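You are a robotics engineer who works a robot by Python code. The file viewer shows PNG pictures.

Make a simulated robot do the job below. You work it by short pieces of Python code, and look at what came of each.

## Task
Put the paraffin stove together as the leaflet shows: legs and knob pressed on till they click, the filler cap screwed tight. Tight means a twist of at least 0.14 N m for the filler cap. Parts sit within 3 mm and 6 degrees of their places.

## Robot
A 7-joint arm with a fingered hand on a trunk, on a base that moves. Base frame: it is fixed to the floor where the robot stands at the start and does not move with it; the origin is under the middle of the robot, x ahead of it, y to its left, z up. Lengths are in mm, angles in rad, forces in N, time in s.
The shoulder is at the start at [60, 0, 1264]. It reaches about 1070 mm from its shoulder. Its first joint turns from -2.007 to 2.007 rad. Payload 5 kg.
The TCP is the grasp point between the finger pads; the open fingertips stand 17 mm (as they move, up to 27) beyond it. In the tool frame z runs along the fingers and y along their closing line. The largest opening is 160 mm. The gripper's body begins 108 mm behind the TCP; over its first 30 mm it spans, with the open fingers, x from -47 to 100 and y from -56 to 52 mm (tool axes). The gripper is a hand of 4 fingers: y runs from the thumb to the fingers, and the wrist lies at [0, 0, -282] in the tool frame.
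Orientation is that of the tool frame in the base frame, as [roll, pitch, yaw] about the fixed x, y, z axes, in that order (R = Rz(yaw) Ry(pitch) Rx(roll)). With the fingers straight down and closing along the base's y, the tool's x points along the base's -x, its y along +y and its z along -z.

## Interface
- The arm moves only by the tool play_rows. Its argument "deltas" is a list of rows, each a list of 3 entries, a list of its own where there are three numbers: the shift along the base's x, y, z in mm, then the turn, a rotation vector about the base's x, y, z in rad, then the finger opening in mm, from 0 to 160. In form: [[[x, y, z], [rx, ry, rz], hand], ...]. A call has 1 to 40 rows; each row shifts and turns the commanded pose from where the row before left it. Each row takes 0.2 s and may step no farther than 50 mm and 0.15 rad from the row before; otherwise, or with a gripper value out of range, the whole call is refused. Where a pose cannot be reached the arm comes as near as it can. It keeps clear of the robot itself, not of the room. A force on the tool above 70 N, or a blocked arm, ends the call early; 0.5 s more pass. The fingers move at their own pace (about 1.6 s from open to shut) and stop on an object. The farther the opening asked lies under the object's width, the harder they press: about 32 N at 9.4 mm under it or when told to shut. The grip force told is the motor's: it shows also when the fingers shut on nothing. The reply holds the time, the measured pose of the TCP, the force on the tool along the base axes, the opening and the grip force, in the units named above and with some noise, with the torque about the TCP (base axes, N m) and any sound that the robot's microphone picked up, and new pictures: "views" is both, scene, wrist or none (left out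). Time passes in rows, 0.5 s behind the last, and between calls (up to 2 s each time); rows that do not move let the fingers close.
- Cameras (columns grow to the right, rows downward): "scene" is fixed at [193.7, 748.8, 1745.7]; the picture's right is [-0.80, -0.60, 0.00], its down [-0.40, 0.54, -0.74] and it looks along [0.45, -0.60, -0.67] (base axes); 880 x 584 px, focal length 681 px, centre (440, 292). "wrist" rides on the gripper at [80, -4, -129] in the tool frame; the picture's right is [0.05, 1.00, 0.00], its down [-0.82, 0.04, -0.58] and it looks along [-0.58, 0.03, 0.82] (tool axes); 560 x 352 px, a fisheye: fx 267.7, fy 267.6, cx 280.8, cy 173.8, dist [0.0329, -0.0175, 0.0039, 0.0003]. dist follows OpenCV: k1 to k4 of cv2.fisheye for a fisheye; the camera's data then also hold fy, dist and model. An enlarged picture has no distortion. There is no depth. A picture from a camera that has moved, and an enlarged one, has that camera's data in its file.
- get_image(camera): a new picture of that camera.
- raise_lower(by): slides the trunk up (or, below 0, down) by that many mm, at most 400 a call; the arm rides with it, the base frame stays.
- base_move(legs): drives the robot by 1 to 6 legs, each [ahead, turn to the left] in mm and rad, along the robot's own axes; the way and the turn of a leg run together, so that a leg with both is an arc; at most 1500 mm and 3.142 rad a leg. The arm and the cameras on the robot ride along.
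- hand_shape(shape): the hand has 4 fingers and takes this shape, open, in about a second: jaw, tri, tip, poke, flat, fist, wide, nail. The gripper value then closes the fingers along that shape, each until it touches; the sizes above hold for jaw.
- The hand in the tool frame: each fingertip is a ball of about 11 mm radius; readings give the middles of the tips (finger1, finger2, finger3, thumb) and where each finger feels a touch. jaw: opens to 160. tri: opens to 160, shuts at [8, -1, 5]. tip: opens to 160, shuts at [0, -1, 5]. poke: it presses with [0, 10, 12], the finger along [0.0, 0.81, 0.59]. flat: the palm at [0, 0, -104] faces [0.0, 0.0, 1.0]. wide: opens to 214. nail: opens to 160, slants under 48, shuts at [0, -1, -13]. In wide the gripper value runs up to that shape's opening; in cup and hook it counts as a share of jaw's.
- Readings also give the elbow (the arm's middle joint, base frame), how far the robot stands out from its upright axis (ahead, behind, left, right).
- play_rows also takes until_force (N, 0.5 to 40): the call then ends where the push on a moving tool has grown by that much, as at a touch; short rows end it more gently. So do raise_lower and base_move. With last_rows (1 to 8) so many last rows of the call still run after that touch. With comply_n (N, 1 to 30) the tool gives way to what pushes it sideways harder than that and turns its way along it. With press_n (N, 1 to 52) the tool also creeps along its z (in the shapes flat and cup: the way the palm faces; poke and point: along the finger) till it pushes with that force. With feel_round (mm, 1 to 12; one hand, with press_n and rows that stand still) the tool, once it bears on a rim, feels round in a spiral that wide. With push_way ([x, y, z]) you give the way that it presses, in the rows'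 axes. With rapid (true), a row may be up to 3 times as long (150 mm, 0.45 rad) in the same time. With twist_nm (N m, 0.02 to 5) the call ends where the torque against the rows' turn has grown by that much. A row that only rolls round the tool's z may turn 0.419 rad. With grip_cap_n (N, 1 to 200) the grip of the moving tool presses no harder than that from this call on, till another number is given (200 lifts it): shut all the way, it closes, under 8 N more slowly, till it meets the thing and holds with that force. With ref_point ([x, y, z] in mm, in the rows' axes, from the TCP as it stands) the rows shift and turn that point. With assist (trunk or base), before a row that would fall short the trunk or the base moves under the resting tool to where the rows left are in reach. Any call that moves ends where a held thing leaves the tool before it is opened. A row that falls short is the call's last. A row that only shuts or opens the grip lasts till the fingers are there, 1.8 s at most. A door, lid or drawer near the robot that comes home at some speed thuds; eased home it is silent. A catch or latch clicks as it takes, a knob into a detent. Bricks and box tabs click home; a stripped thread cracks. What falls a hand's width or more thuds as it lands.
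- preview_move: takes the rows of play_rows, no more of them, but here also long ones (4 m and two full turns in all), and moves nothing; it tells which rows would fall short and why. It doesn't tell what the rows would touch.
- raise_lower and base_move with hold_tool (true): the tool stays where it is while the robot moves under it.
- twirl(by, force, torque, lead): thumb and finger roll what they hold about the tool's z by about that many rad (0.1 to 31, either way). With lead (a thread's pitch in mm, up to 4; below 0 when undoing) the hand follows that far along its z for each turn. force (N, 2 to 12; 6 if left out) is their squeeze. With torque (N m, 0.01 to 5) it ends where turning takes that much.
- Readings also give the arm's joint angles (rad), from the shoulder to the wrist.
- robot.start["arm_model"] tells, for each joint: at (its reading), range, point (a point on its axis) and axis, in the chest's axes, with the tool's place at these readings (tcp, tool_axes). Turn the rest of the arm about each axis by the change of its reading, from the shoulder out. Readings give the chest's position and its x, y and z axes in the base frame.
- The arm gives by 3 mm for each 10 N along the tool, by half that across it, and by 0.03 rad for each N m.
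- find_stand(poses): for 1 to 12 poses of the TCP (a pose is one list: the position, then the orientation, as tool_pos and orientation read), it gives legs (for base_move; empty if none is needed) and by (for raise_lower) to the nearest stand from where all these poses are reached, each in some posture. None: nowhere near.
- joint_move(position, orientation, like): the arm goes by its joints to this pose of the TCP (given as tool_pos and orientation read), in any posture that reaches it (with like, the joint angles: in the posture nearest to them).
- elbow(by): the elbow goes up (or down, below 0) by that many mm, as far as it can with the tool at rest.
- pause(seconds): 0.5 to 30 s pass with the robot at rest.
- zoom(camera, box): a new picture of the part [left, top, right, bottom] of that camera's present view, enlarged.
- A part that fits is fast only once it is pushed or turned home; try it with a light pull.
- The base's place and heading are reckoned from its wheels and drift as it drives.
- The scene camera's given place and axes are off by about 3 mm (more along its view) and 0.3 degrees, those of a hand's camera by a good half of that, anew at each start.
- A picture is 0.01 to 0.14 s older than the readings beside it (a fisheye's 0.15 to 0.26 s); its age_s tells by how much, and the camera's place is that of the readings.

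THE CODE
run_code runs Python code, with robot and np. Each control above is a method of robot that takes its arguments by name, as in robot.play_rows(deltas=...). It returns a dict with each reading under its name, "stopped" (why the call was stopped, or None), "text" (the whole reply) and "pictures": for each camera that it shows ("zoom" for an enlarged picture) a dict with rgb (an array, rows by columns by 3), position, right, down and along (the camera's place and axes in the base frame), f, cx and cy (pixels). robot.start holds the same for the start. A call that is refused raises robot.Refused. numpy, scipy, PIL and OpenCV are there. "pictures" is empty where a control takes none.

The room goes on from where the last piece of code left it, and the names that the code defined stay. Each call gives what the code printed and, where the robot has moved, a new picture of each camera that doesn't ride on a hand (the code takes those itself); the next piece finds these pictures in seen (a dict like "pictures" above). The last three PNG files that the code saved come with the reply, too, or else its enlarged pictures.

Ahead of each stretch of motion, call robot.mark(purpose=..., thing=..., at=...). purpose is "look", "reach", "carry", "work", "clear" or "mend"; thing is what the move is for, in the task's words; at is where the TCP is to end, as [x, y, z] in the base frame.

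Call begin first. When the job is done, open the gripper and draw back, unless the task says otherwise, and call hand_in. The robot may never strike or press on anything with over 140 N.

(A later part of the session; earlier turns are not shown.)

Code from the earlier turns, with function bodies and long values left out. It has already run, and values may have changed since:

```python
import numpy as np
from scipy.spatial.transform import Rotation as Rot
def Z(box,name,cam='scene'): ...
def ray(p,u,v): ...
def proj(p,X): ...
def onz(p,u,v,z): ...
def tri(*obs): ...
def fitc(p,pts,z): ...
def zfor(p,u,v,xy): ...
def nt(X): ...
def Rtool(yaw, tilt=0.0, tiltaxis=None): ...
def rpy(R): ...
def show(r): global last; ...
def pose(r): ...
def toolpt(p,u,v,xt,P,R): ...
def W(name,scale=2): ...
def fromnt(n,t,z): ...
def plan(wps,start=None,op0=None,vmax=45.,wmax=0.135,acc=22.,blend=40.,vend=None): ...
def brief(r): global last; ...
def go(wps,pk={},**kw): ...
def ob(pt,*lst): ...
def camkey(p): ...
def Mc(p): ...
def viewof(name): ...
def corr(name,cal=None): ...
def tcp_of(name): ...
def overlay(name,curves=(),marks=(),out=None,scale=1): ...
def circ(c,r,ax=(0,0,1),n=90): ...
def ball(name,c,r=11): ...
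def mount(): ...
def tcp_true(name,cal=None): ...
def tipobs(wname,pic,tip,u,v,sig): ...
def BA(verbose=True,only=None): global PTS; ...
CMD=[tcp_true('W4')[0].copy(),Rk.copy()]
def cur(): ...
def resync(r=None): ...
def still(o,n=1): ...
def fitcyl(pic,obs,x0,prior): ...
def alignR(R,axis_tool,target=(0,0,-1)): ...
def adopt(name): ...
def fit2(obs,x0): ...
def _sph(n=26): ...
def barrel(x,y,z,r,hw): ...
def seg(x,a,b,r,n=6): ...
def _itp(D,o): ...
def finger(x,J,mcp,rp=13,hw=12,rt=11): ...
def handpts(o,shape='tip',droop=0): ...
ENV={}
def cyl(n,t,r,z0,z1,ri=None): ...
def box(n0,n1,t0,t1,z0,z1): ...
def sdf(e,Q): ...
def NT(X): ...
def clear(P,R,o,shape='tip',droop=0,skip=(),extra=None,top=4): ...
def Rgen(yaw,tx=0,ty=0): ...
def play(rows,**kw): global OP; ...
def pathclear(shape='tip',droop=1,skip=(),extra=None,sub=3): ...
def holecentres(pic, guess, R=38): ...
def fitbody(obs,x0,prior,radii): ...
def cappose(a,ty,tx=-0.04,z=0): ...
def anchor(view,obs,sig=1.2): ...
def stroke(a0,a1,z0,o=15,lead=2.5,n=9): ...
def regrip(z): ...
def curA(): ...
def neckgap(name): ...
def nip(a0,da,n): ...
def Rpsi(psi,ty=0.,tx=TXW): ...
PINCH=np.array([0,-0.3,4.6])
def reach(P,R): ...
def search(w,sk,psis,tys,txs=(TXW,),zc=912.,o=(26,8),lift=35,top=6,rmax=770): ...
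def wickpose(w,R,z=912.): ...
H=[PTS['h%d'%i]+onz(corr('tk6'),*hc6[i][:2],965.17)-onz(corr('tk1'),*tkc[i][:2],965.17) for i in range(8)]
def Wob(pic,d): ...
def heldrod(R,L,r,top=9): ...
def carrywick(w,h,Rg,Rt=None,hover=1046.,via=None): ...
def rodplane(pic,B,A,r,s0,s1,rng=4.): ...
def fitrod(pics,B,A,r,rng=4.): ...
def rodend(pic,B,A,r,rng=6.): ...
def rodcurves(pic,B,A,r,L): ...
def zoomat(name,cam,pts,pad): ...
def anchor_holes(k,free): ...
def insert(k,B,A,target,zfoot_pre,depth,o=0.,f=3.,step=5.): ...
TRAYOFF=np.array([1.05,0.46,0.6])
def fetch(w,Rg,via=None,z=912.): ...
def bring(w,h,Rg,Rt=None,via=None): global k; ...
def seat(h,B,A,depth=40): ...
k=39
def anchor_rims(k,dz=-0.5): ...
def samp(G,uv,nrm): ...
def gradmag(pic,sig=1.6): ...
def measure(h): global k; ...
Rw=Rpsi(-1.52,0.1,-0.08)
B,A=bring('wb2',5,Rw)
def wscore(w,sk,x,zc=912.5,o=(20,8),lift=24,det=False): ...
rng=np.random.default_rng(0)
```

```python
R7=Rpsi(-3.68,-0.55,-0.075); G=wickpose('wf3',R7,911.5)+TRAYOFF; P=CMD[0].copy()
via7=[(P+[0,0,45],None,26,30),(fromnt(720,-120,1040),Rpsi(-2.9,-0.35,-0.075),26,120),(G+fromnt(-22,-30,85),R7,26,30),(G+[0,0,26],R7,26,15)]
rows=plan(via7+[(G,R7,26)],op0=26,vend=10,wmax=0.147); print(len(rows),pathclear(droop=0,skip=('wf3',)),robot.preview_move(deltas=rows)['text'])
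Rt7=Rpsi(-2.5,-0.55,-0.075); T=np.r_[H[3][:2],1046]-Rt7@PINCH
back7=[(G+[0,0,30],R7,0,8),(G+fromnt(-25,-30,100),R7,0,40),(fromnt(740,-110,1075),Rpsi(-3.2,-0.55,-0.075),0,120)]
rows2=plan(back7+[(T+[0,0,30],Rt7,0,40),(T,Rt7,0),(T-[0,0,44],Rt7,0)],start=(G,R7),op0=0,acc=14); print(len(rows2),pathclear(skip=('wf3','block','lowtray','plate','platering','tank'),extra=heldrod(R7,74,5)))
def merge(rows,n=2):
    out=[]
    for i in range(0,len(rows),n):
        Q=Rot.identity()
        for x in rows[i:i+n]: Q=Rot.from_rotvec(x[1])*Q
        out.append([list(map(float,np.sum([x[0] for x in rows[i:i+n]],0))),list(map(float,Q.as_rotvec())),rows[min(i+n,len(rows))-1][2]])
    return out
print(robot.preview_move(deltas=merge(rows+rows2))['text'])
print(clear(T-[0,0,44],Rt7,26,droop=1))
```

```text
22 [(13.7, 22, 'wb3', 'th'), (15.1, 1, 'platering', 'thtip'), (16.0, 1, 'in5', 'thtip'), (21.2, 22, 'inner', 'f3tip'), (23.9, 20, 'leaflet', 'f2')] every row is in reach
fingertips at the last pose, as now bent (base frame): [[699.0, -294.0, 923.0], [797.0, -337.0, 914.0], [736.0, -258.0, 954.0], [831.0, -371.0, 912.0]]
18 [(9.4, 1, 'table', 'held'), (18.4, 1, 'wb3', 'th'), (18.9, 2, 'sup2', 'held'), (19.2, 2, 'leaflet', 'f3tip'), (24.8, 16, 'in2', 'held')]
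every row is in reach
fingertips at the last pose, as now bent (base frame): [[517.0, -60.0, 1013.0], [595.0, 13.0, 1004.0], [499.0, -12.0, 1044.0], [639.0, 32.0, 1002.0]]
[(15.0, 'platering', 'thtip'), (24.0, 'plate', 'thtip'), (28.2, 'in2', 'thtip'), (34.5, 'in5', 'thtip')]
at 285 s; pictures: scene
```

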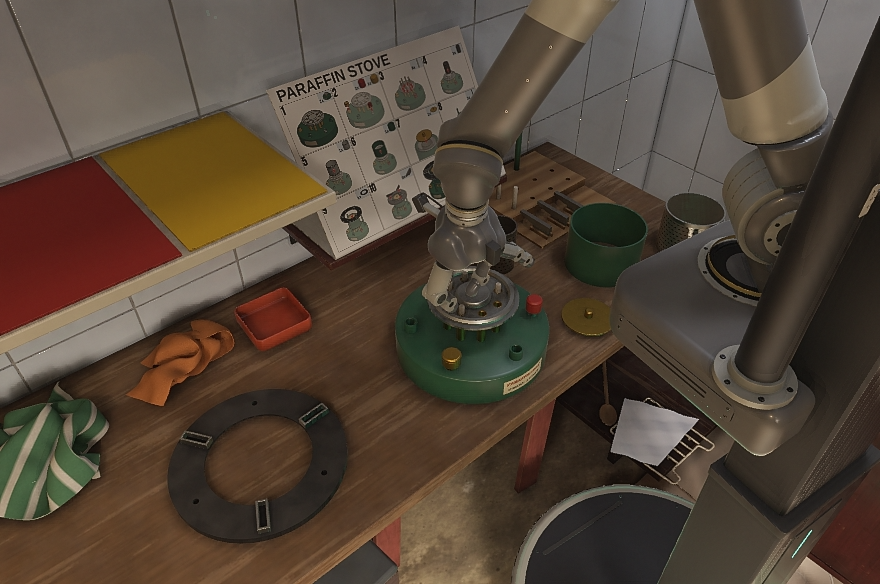

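```python
robot.mark(purpose='reach',thing='wick',at=[float(v) for v in G])
r=play(plan(via7,op0=26,wmax=0.147)); CMD[0]=CMD[0]-TRAYOFF
k+=1; W('W%d'%k); Z([150,70,350,270],'w%da'%k,'wrist')
overlay('w%da'%k,marks=[PTS['wf3'],PTS['wb3'],PTS['tc3'],PTS['leafBR'],PTS['leg2'],PTS['s2a'],PTS['s2b']],scale=2)
print(tcp_true('W%d'%k)[0],CMD[0])
```

```text
time_s: 289.4 | tool_pos: [813.4, -354.4, 942.2] | orientation: [3.052, 0.542, -2.383] | contact_force: [-1.3, -1.1, 0.4] | moment: [0.0, 0.01, 0.0] | grip_width: 26.2 | finger_force: 0.1 | fingertips: [[30.0, 124.5, -14.9], [0.1, 23.1, 5.6], [-29.8, 125.0, -14.6], [0.5, -25.9, 4.0]] | joint angles: [0.129, 0.967, -0.375, 1.531, 0.702, 1.243, 2.15] | joints allow a turn about the tool's z of: [1.222, -6.283]
   meas-cmd [0.49 0.02 0.17] [-0.003, 0.006, -0.006]
[ 813.17 -354.19  942.87] [ 811.86 -354.88  941.43]
at 289 s; pictures: scene, W46.png, w46a.png, w46a_o.png
```

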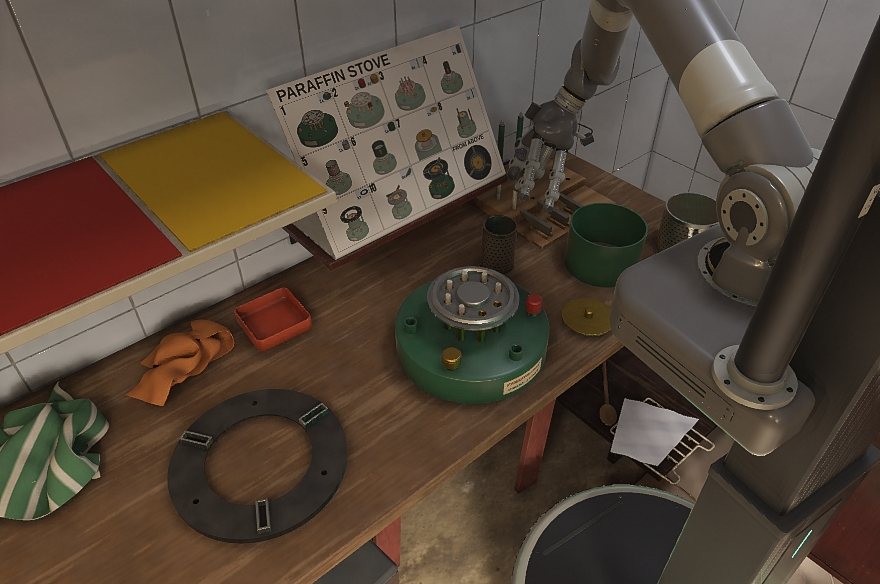

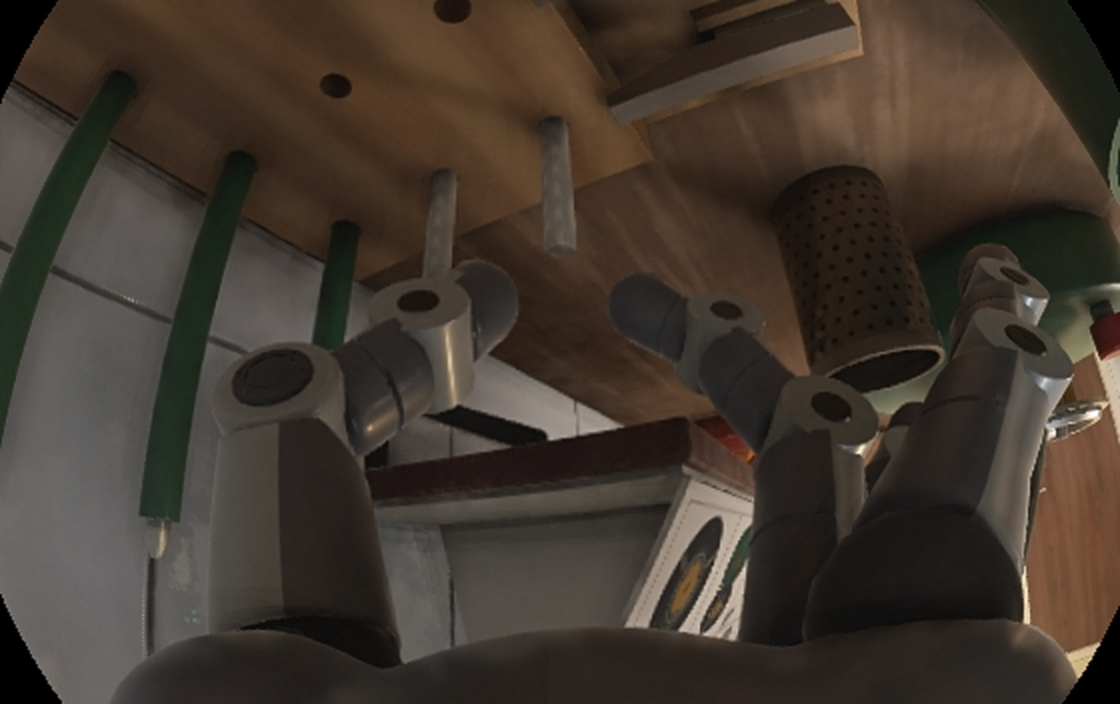

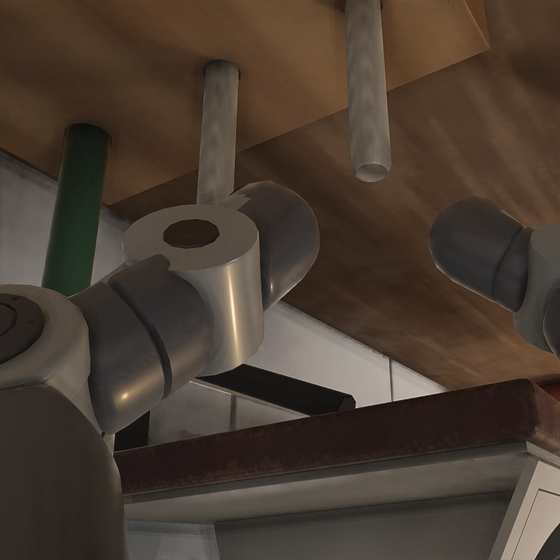

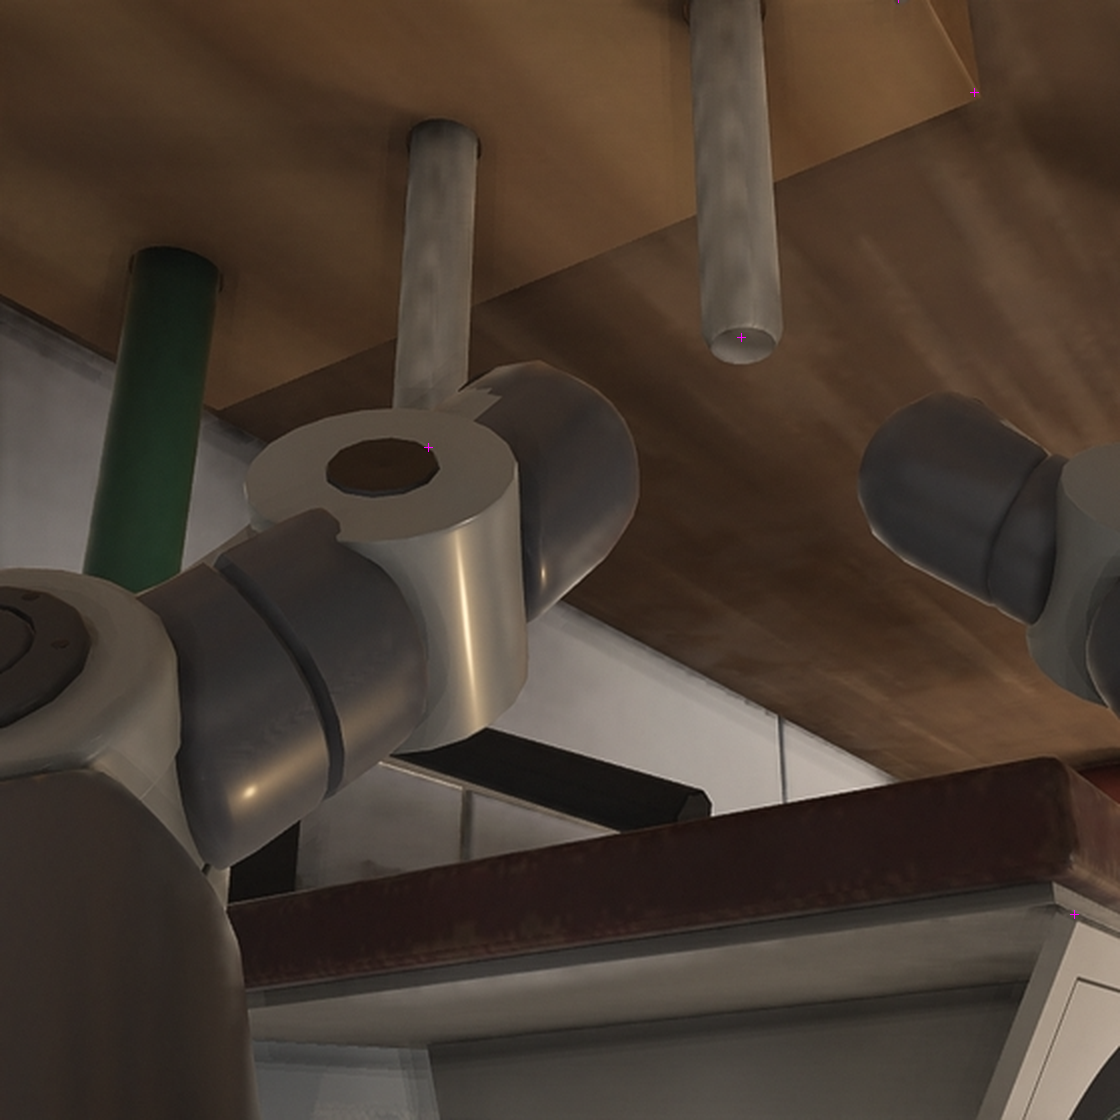

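```python
anchor('w46',[('w46a',371,172.5,PTS['wf3']),('w46a',490,49,PTS['tc3']),('w46a',540,460,PTS['leafBR'])])
P,R=tcp_true('W46'); print(P-CMD[0]); CMD[0]=0.75*P+0.25*CMD[0]
G=wickpose('wf3',R7,911.5)
r=play(plan([(G,R7,26)],vmax=15,acc=10)+still(0,1),grip_cap_n=8); assert r['grip_width']<10
Rt7=Rpsi(-1.9,-0.55,-0.075)
back7=[(G+[0,0,30],R7,0,8),(G+fromnt(-25,-30,100),R7,0,40),(fromnt(730,-90,1075),Rpsi(-2.9,-0.55,-0.075),0,120)]
T=np.r_[H[3][:2],1046]-Rt7@PINCH
rows=plan(back7+[(T+[0,0,30],Rt7,0,40),(T,Rt7,0)],acc=14,wmax=0.147); pc=pathclear(skip=('wf3','block','lowtray'),extra=heldrod(R7,74,5)); pv=robot.preview_move(deltas=rows+[[[0,0,-45],[0,0,0],0]])['text']; print(pc,pv)
assert pc[0][0]>2 and pv.startswith('every')
robot.mark(purpose='carry',thing='wick',at=[float(T[0]),float(T[1]),1002.])
r=play(rows); del ENV['wf3']
B,A=measure(3)
```

```text
anchor w46 [0.2343, -0.386, -0.9003, -0.0001, 0.0001, -0.0003] max px 1.7
[1.57 0.27 0.52]
time_s: 292.1 | tool_pos: [811.0, -356.5, 915.7] | orientation: [3.053, 0.542, -2.38] | contact_force: [-0.1, -1.4, -0.3] | moment: [0.0, -0.01, -0.01] | grip_width: 5.5 | finger_force: 7.9 | fingertips: [[30.4, 113.3, -5.5], [-0.5, 12.9, 6.2], [-29.4, 112.0, -4.3], [-0.9, -14.0, 4.0]] | touch: [-, [0.1, 5.0, 5.0], -, [-0.1, -4.9, 5.3]] | joint angles: [0.141, 1.014, -0.361, 1.52, 0.737, 1.213, 2.128] | joints allow a turn about the tool's z of: [1.222, -6.283]
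   meas-cmd [-0.86 -1.62  0.27] [-0.004, 0.005, -0.004]
[(6.0, 19, 'platering', 'held'), (8.9, 1, 'table', 'held'), (15.0, 19, 'plate', 'held'), (17.9, 2, 'sup2', 'held'), (19.2, 1, 'wb3', 'th')] every row is in reach
fingertips at the last pose, as now bent (base frame): [[583.0, -90.0, 1004.0], [609.0, 12.0, 1002.0], [541.0, -60.0, 1034.0], [625.0, 35.0, 1001.0]]
time_s: 296.5 | tool_pos: [619.1, 20.5, 1049.8] | orientation: [3.052, 0.547, -0.601] | contact_force: [0.0, -0.9, 0.0] | moment: [0.01, 0.01, 0.03] | grip_width: 5.4 | finger_force: 7.9 | fingertips: [[30.5, 96.2, 4.5], [-0.5, 12.9, 6.2], [-30.4, 94.8, 3.7], [-0.9, -14.0, 4.0]] | touch: [-, [-0.1, 5.5, 5.7], -, [0.5, -5.5, 4.2]] | joint angles: [-0.412, 0.49, -0.023, 2.025, -0.108, 1.351, 1.623] | joints allow a turn about the tool's z of: [3.142, -5.411]
   meas-cmd [-0.15 -1.54 -0.13] [-0.002, -0.0, -0.004]
rims [0.074, -0.0, 2.3, 0.0]
true-cmd [-0.22  2.63 -0.86]
foot-hole [-0.35  2.27 14.05] lean [0.003, -0.005, 1.0] [np.float64(1.204), np.float64(0.866)] axis-pinch [ 0.05 -0.68  0.  ]
at 297 s; pictures: scene, h47.png, w47a_o.png, h47_o.png
```

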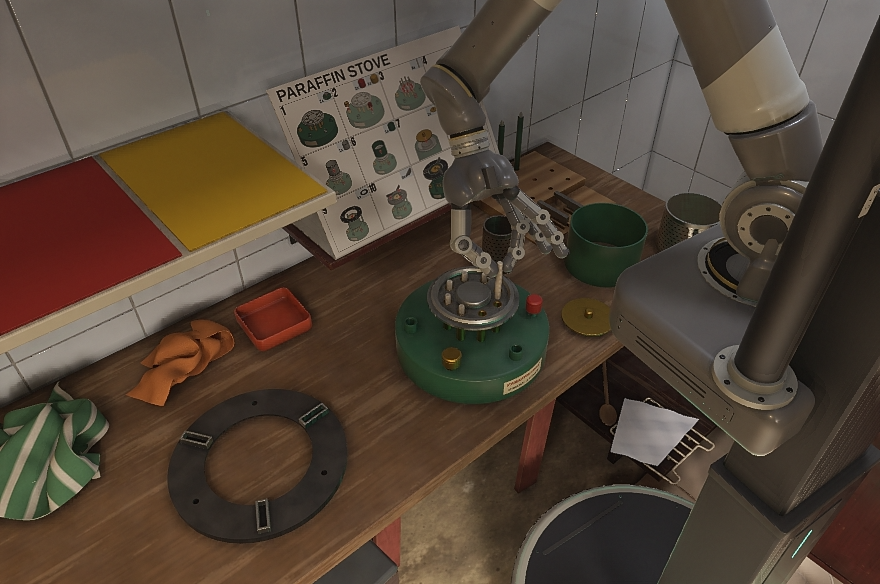

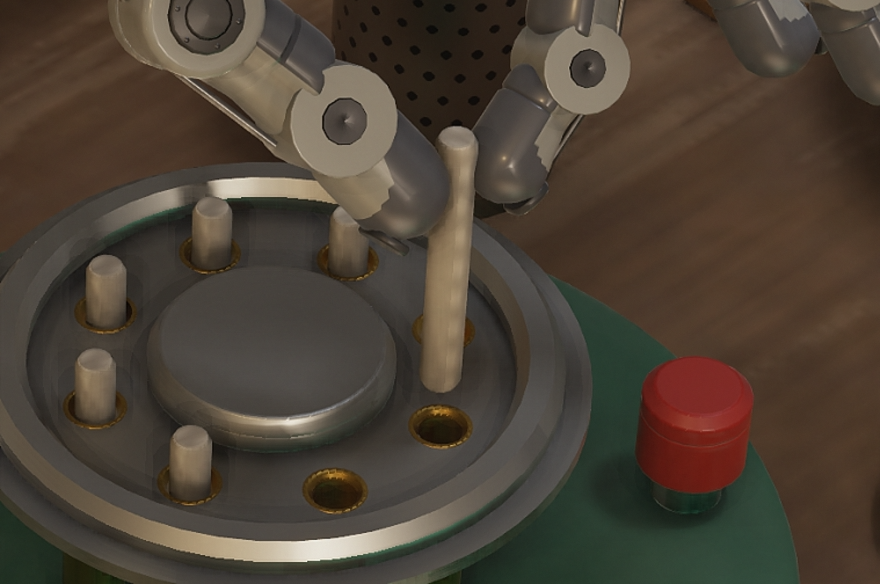

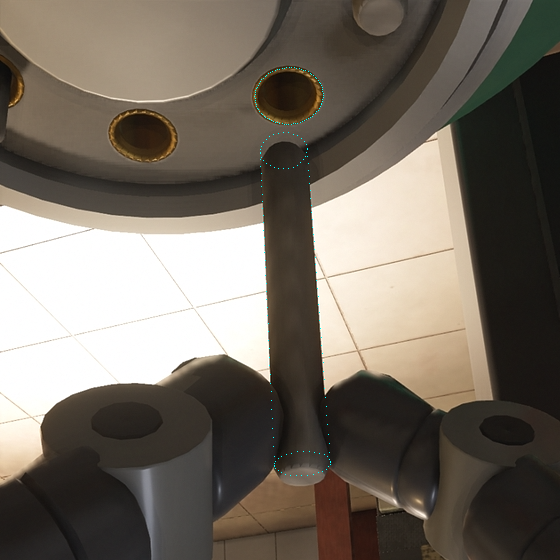

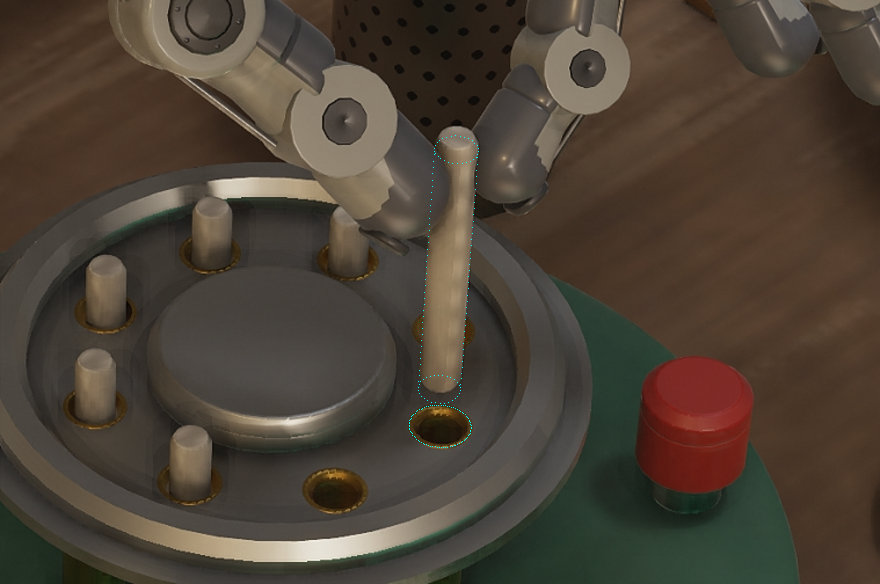

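```python
Tp,e=tri((corr('w47a'),303,476),(corr('h47'),457,138)); Ft,e2=tri((corr('w47a'),284,155),(corr('h47'),441,381)); print(Tp-H[3],e,Ft-H[3],e2,(Tp-Ft)/np.linalg.norm(Tp-Ft))
B2=(B+A*(Ft[2]-B[2])+Ft)/2
seat(3,B2,A)
R8=Rpsi(-3.334,-0.38,0.097); G=wickpose('wb3',R8,912.)+TRAYOFF; P=CMD[0].copy()
via8=[(P+[0,0,45],None,22,30),(fromnt(740,-150,1030),Rpsi(-3.0,-0.42,0.05),20,120),(G+fromnt(-50,-12,45),R8,20,25),(G+[0,0,26],R8,20,8)]
rows=plan(via8+[(G,R8,20)],op0=26,vend=10,wmax=0.147); print(len(rows),pathclear(droop=0,skip=('wb3',)),robot.preview_move(deltas=rows)['text'])
```

```text
[ 0.25  1.48 90.83] [0.17, 0.17] [-0.13  1.71 15.88] [0.3, 0.3] [ 0. -0.  1.]
time_s: 299.1 | tool_pos: [618.4, 20.1, 1001.4] | orientation: [3.047, 0.545, -0.601] | contact_force: [-0.2, -0.4, -0.4] | moment: [-0.02, 0.01, 0.0] | grip_width: 5.4 | finger_force: 7.9 | fingertips: [[30.5, 96.2, 4.5], [-0.5, 12.9, 6.2], [-30.4, 94.8, 3.7], [-0.9, -14.0, 4.0]] | touch: [-, [0.0, 5.1, 4.9], -, [-0.7, -5.4, 4.8]] | joint angles: [-0.391, 0.592, 0.0, 2.026, -0.065, 1.227, 1.644] | joints allow a turn about the tool's z of: [3.142, -5.411]
   meas-cmd [-0.68 -2.91  1.29] [-0.002, 0.003, -0.002]
foot now [617.21  23.3  932.  ]
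time_s: 300.5 | tool_pos: [618.4, 20.2, 1001.7] | orientation: [3.047, 0.544, -0.601] | contact_force: [-1.0, 0.0, 0.2] | mean force: [0.24, 0.0, 0.0] | moment: [-0.01, -0.01, 0.02] | grip_width: 24.4 | finger_force: 0.1 | fingertips: [[29.8, 123.5, -13.5], [-0.4, 22.4, 6.5], [-30.3, 122.7, -12.8], [-0.3, -25.8, 4.3]] | joint angles: [-0.393, 0.59, -0.002, 2.028, -0.063, 1.225, 1.646] | joints allow a turn about the tool's z of: [3.142, -5.411]
   meas-cmd [-0.68 -2.81  1.59] [-0.002, 0.002, -0.002]
17 [(4.7, 16, 'leg2', 'th'), (6.5, 16, 'leaflet', 'f3'), (6.6, 15, 'leg1', 'th'), (12.1, 17, 'shelf', 'f3'), (13.0, 1, 'platering', 'thtip')] every row is in reach
fingertips at the last pose, as now bent (base frame): [[735.0, -348.0, 909.0], [843.0, -356.0, 910.0], [757.0, -296.0, 930.0], [886.0, -377.0, 917.0]]
at 301 s; pictures: scene
```

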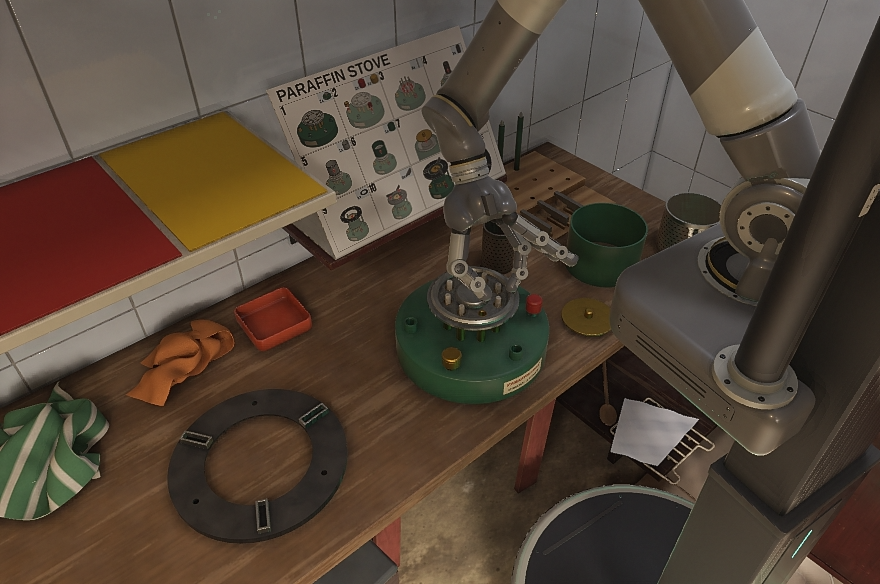

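```python
OFF8=np.array([-0.2,2.4,-0.9]); G=wickpose('wb3',R8,912.)+OFF8
robot.mark(purpose='reach',thing='wick',at=[float(v) for v in G])
r=play(plan([via8[0],via8[1],(G+fromnt(-32,-8,36),R8,20)],op0=26,wmax=0.147)); CMD[0]=CMD[0]-OFF8
k+=1; W('W%d'%k); Z([60,50,340,330],'w%da'%k,'wrist')
overlay('w%da'%k,marks=[PTS['wb3'],PTS['tc3'],PTS['leafBR'],PTS['leg2'],PTS['leg1'],PTS['s2a'],PTS['s2b']],scale=2)
print(tcp_true('W%d'%k)[0],CMD[0])
```

```text
time_s: 304.5 | tool_pos: [826.8, -366.8, 952.7] | orientation: [-3.043, 0.371, -1.952] | contact_force: [0.3, -0.4, 0.2] | moment: [0.02, 0.01, -0.02] | grip_width: 20.4 | finger_force: 0.1 | fingertips: [[29.6, 125.2, -14.9], [0.3, 20.3, 6.2], [-30.3, 121.9, -12.7], [-0.1, -23.3, 3.6]] | joint angles: [0.096, 0.929, -0.333, 1.489, 0.534, 1.115, 2.014] | joints allow a turn about the tool's z of: [1.571, -6.109]
   meas-cmd [-1.42 -3.78  1.38] [-0.005, 0.008, -0.005]
[ 826.48 -364.76  953.65] [ 828.42 -365.42  952.22]
at 305 s; pictures: scene, W48.png, w48a.png, w48a_o.png
```

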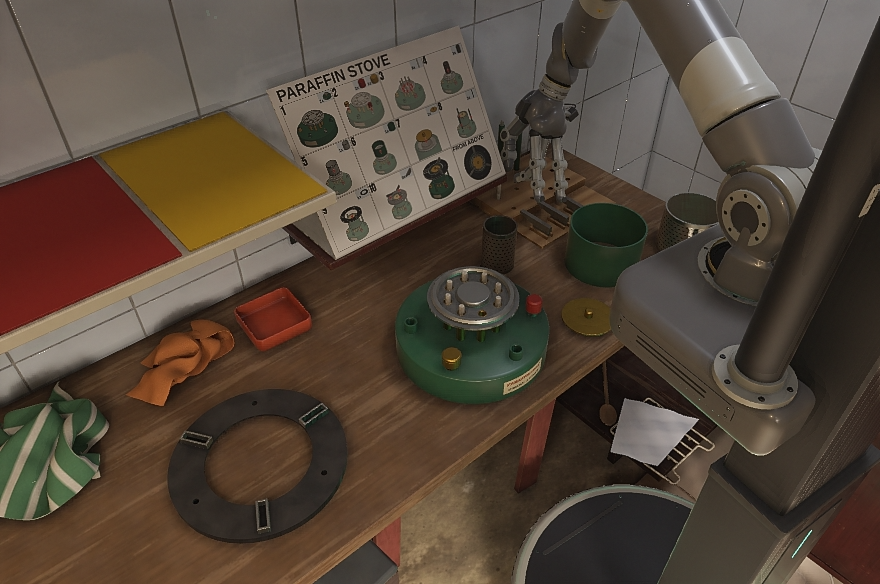

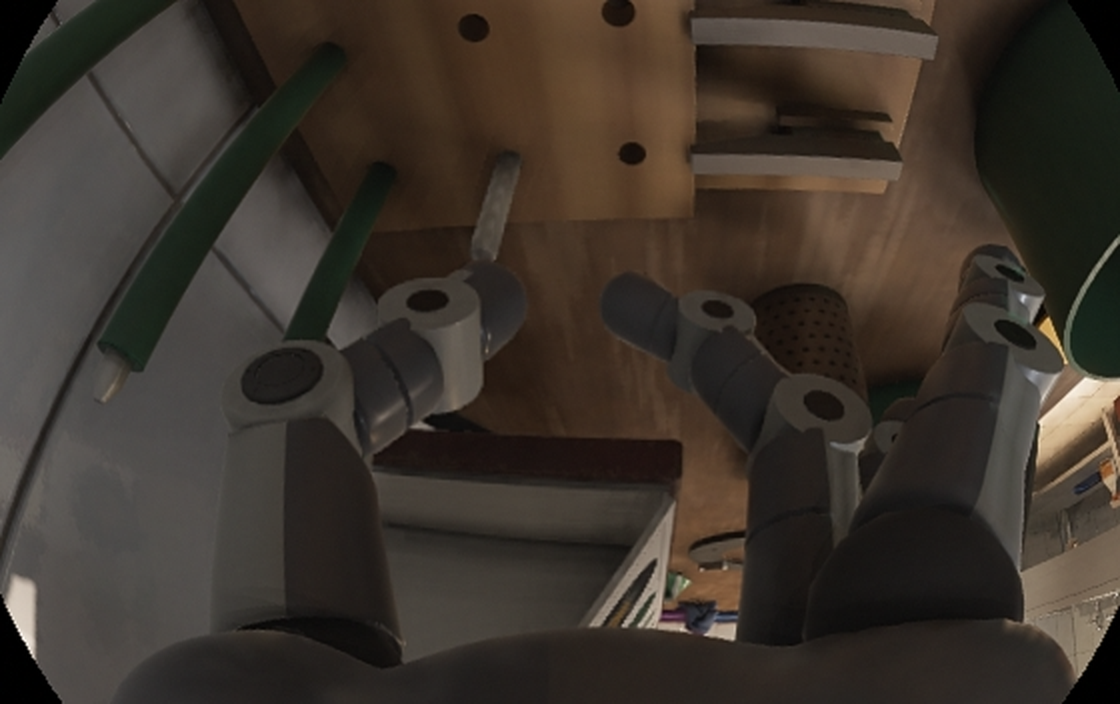

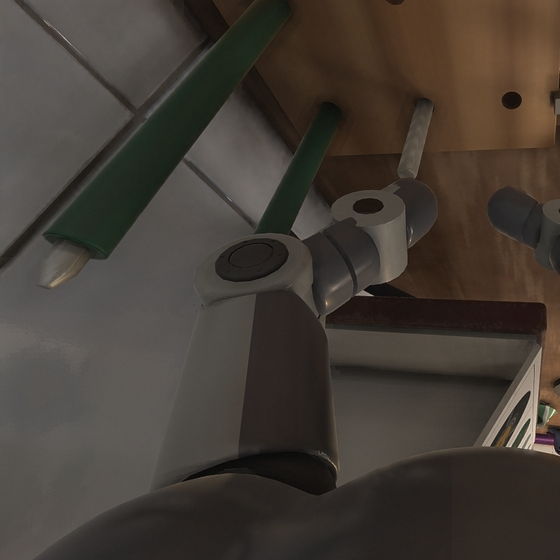

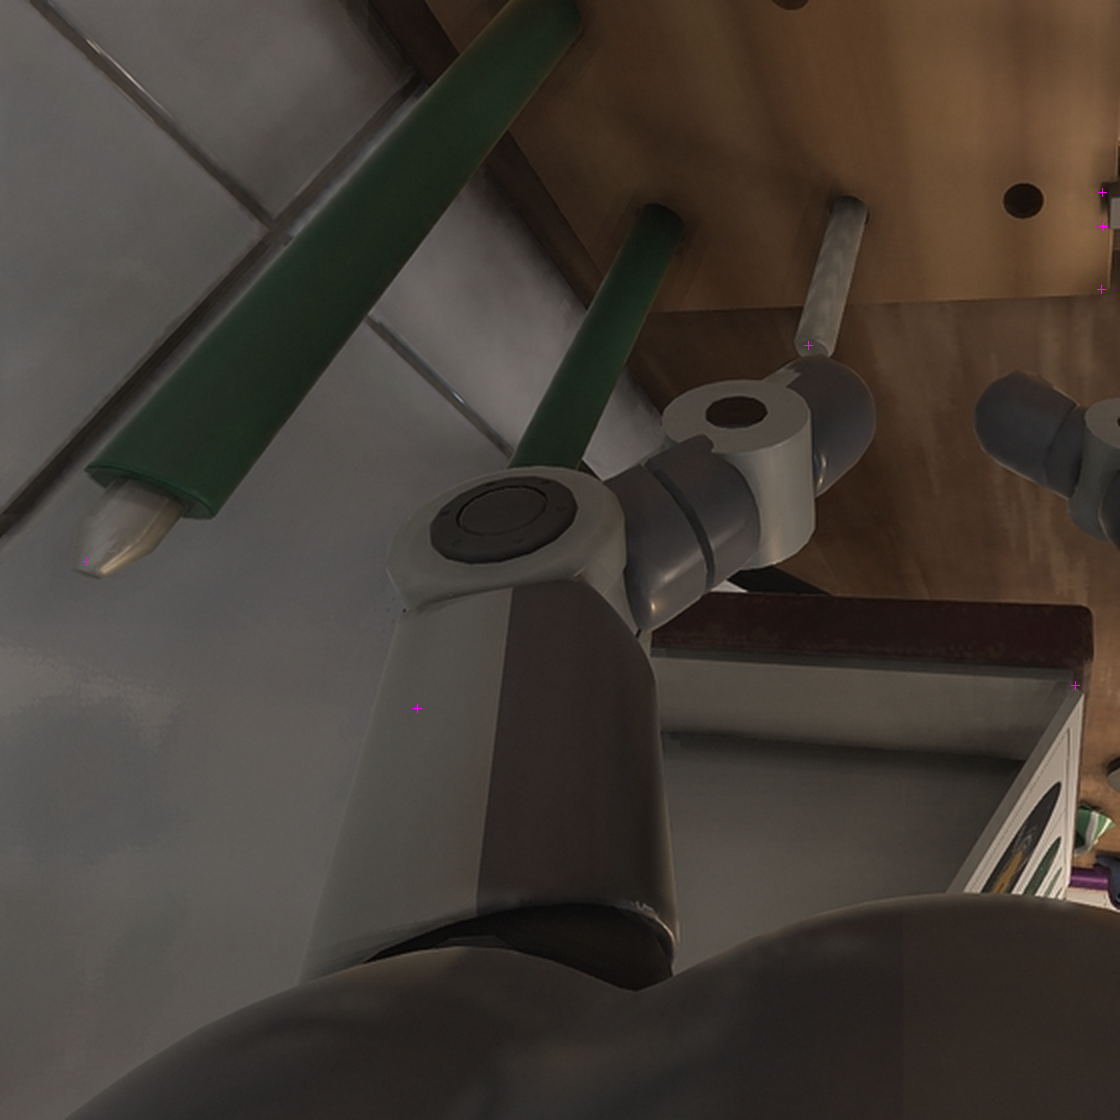

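```python
anchor('w48',[('w48a',45,286,PTS['leg1']),('w48a',407,175.5,PTS['wb3']),('w48a',554,147.5,PTS['tc3']),('w48a',541,346,PTS['leafBR']),('w48a',555,114.5,PTS['s2b'])])
P,R=tcp_true('W48'); print(P-CMD[0]); CMD[0]=P.copy()
G=wickpose('wb3',R8,912.)+fromnt(-0.5,0,0)
rows=plan([(G+[0,0,26],R8,20,8),(G,R8,20)],vmax=14,acc=8,vend=6); print(pathclear(droop=0,skip=('wb3',)))
r=play(rows+still(0,1),grip_cap_n=7)
k+=1; W('W%d'%k)
```

```text
anchor w48 [1.5928, -0.6229, -1.4471, -0.0004, -0.0002, -0.0001] max px 1.0
[-0.32 -0.01 -0.05]
[(5.7, 5, 'leg2', 'th'), (6.5, 5, 'leg1', 'th'), (7.9, 5, 'leaflet', 'f3'), (13.1, 7, 'shelf', 'f3')]
time_s: 307.7 | tool_pos: [860.6, -365.0, 917.0] | orientation: [-3.043, 0.371, -1.952] | contact_force: [-0.6, 0.5, -1.0] | moment: [0.0, 0.06, 0.03] | grip_width: 8.4 | finger_force: 6.7 | fingertips: [[29.5, 112.4, -4.8], [0.2, 13.0, 5.8], [-30.4, 111.3, -3.8], [0.3, -15.7, 3.2]] | touch: [-, [2.9, 4.5, 5.7], -, [-0.1, -5.9, 3.0]] | joint angles: [0.086, 1.045, -0.323, 1.354, 0.553, 1.115, 2.056] | joints allow a turn about the tool's z of: [1.396, -5.934]
   meas-cmd [-0.31 -0.48  0.78] [-0.005, 0.008, -0.005]
at 308 s; pictures: scene, W49.png
```

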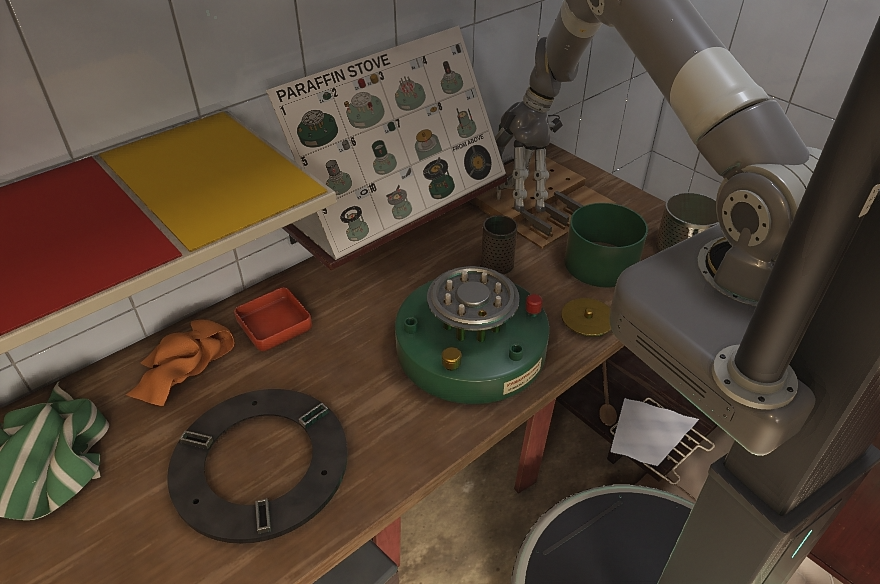

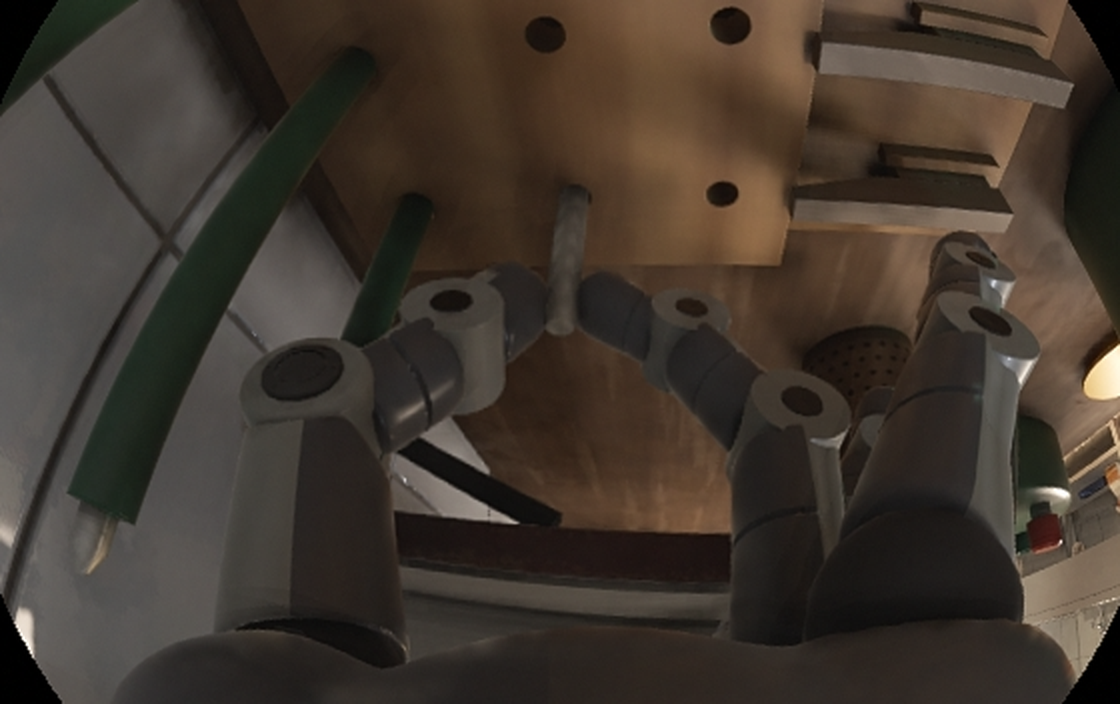

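```python
Rt8=Rpsi(-1.85,-0.38,-0.07); T=np.r_[H[4][:2],1049]-Rt8@PINCH
back8=[(G+[0,0,29],R8,0,4),(G+fromnt(-55,-18,60),R8,0,30),(G+fromnt(-110,-20,125),Rpsi(-3.2,-0.38,0.03),0,50),(fromnt(700,-60,1078),Rpsi(-2.6,-0.38,-0.07),0,120)]
rows=plan(back8+[(T+[0,0,28],Rt8,0,40),(T,Rt8,0)],acc=10,vend=14,wmax=0.147); pc=pathclear(skip=('wb3','block','lowtray'),extra=heldrod(Rpsi(0,-0.38,0.0),74,5)); pv=robot.preview_move(deltas=rows+[[[0,0,-45],[0,0,0],0]])['text']; print(pc,pv)
assert pc[0][0]>2 and pv.startswith('every')
robot.mark(purpose='carry',thing='wick',at=[float(T[0]),float(T[1]),1002.])
r=play(rows); del ENV['wb3']
B,A=measure(4)
```

```text
[(6.6, 1, 'leg2', 'th'), (6.8, 2, 'leaflet', 'f3'), (9.0, 1, 'table', 'held'), (9.1, 19, 'platering', 'held'), (10.0, 1, 'sup2', 'f1tip')] every row is in reach
fingertips at the last pose, as now bent (base frame): [[598.0, -57.0, 1011.0], [618.0, 45.0, 1005.0], [550.0, -28.0, 1032.0], [633.0, 70.0, 1005.0]]
time_s: 311.9 | tool_pos: [626.2, 56.6, 1054.3] | orientation: [3.065, 0.378, -0.532] | contact_force: [1.0, -0.5, 0.0] | moment: [0.02, 0.01, -0.01] | grip_width: 8.4 | finger_force: 7.3 | fingertips: [[30.4, 95.2, 4.4], [0.2, 11.8, 6.3], [-30.4, 95.4, 3.9], [0.3, -15.7, 3.2]] | touch: [-, [2.5, 3.9, 4.6], -, [0.1, -5.8, 2.4]] | joint angles: [-0.534, 0.407, -0.002, 2.082, -0.106, 1.18, 1.794] | joints allow a turn about the tool's z of: [3.142, -5.585]
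   meas-cmd [-0.38  0.42  1.02] [-0.002, -0.0, -0.004]
rims [0.065, -0.7, 0.6, 0.0]
true-cmd [-0.12  2.57  0.08]
foot-hole [-0.79 -3.27 17.94] lean [0.04, 0.071, 0.997] [np.float64(1.093), np.float64(0.732)] axis-pinch [ 1.99 -1.11  0.  ]
at 312 s; pictures: scene, h50.png, w50a_o.png, h50_o.png
```

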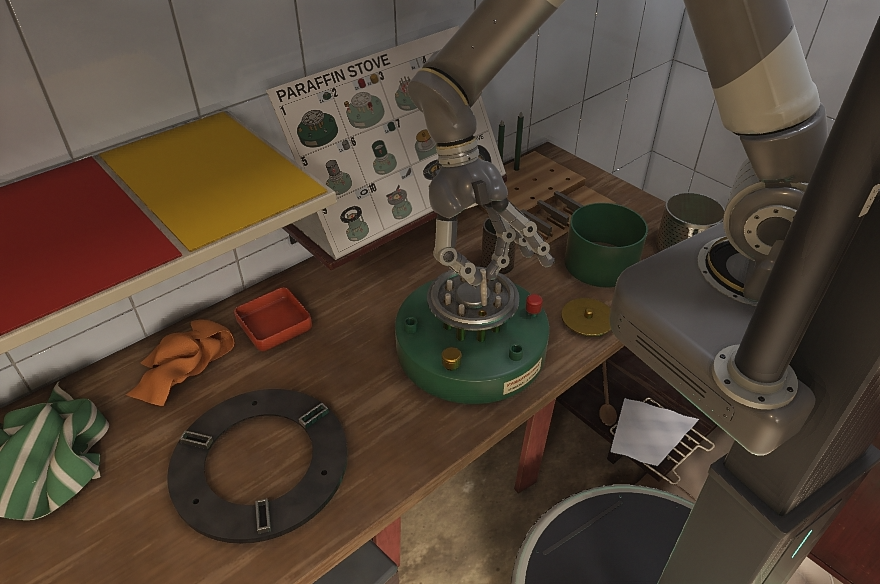

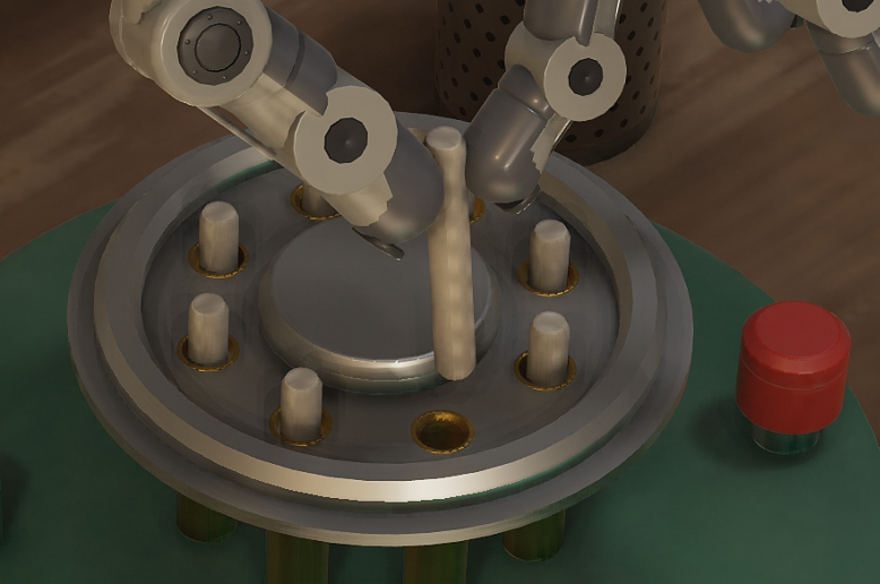

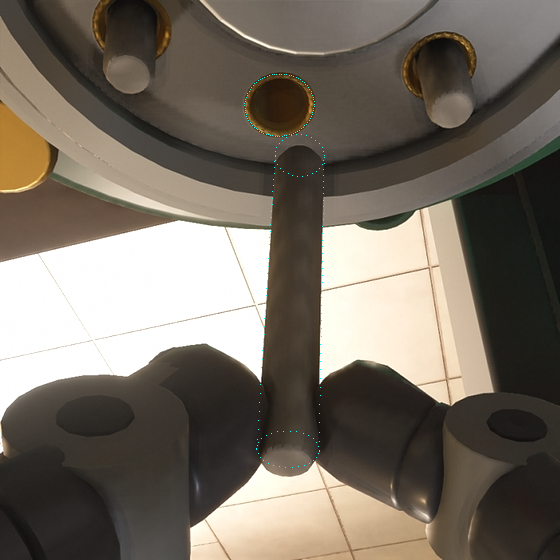

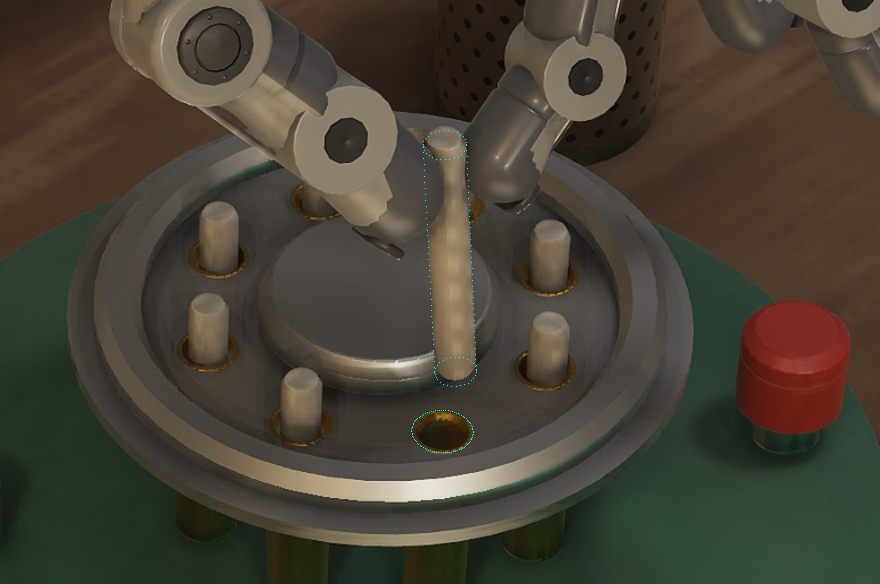

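```python
P,R=tcp_true('W%d'%k); dR=alignR(R,R.T@-A)@R.T; Pp=np.r_[H[4][:2],932]-dR@(B-P); print(clear(Pp,dR@CMD[1],8,droop=1),clear(Pp,dR@CMD[1],26,droop=0))
seat(4,B+A*1.5,A)
Rj=Rpsi(-2.1,0,-0.02)
r=go([(CMD[0]+[0,0,35],None,40,20),(fromnt(690,90,1060),Rj,110)],pk=dict(op0=26))
robot.mark(purpose='reach',thing='inner sleeve',at=[751.,-195.,925.])
r=robot.hand_shape(shape='jaw'); brief(r); OP=160.
k+=1; W('W%d'%k); Z([420,255,530,335],'h%d'%k)
print([round(float(zfor(corr('h%d'%k),*proj(corr('h%d'%k),H[i]+[0,0,14.5])[0],H[i][:2])[2]),1) for i in range(8)])
overlay('h%d'%k,[circ(h+[0,0,14.6],4) for h in H])
```

```text
[(10.8, 'platering', 'f2tip'), (12.7, 'in3', 'f2tip'), (15.2, 'plate', 'f1tip'), (15.4, 'in5', 'thtip')] [(8.6, 'in3', 'f2tip'), (10.9, 'platering', 'f2tip'), (13.0, 'in5', 'thtip'), (19.9, 'plate', 'f2tip')]
time_s: 314.6 | tool_pos: [624.6, 54.8, 1001.0] | orientation: [-3.129, 0.37, -0.498] | contact_force: [-0.4, -0.7, 0.3] | moment: [-0.04, 0.0, 0.03] | grip_width: 8.0 | finger_force: 7.0 | fingertips: [[30.4, 95.2, 4.4], [-0.2, 12.2, 6.6], [-29.9, 95.8, 5.4], [0.1, -14.8, 3.8]] | touch: [-, [2.0, 5.5, 4.8], -, [-0.6, -5.4, 2.7]] | joint angles: [-0.48, 0.485, 0.016, 2.145, 0.044, 0.967, 1.716] | joints allow a turn about the tool's z of: [3.142, -5.585]
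   meas-cmd [ 0.19 -2.19  0.01] [-0.005, -0.008, -0.003]
foot now [625.08  57.   932.  ]
time_s: 316.1 | tool_pos: [624.5, 54.8, 1001.1] | orientation: [-3.129, 0.368, -0.497] | contact_force: [0.3, -0.1, -0.4] | mean force: [0.13, -0.21, 0.05] | moment: [0.01, 0.04, 0.02] | grip_width: 25.9 | finger_force: 0.1 | fingertips: [[30.2, 123.1, -13.7], [-0.7, 24.4, 5.8], [-29.9, 124.9, -14.8], [-0.4, -26.0, 3.1]] | joint angles: [-0.48, 0.483, 0.016, 2.145, 0.045, 0.967, 1.716] | joints allow a turn about the tool's z of: [3.142, -5.585]
   meas-cmd [ 0.09 -2.19  0.11] [-0.006, -0.009, -0.002]
time_s: 318.0 | tool_pos: [692.9, -66.1, 1062.0] | orientation: [3.127, -0.001, -0.755] | contact_force: [-0.1, 0.1, -0.4] | moment: [-0.02, 0.0, 0.0] | grip_width: 103.1 | finger_force: 0.1 | fingertips: [[29.2, 123.5, -15.0], [-0.3, 63.8, 6.8], [-29.8, 123.4, -11.9], [-0.3, -63.3, 4.4]] | joint angles: [-0.518, 0.281, -0.192, 2.185, -0.145, 0.801, 2.049] | joints allow a turn about the tool's z of: [2.793, -5.76]
   meas-cmd [-0.04 -2.8   2.  ] [0.003, -0.004, -0.005]
time_s: 319.0 | tool_pos: [692.7, -66.1, 1061.9] | orientation: [3.127, -0.003, -0.755] | contact_force: [-0.2, 0.0, 0.0] | moment: [0.0, 0.03, -0.01] | grip_width: 159.2 | finger_force: 0.0 | fingertips: [[30.0, 91.1, 6.1], [-0.1, 89.4, 7.5], [-30.3, 90.6, 9.3], [-0.5, -89.8, 4.4]] | joint angles: [-0.518, 0.281, -0.192, 2.185, -0.147, 0.801, 2.049]
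[979.7, 979.6, 979.6, 979.6, 979.6, 979.7, 979.7, 979.7]
at 319 s; pictures: scene, W51.png, h51.png, h51_o.png
```

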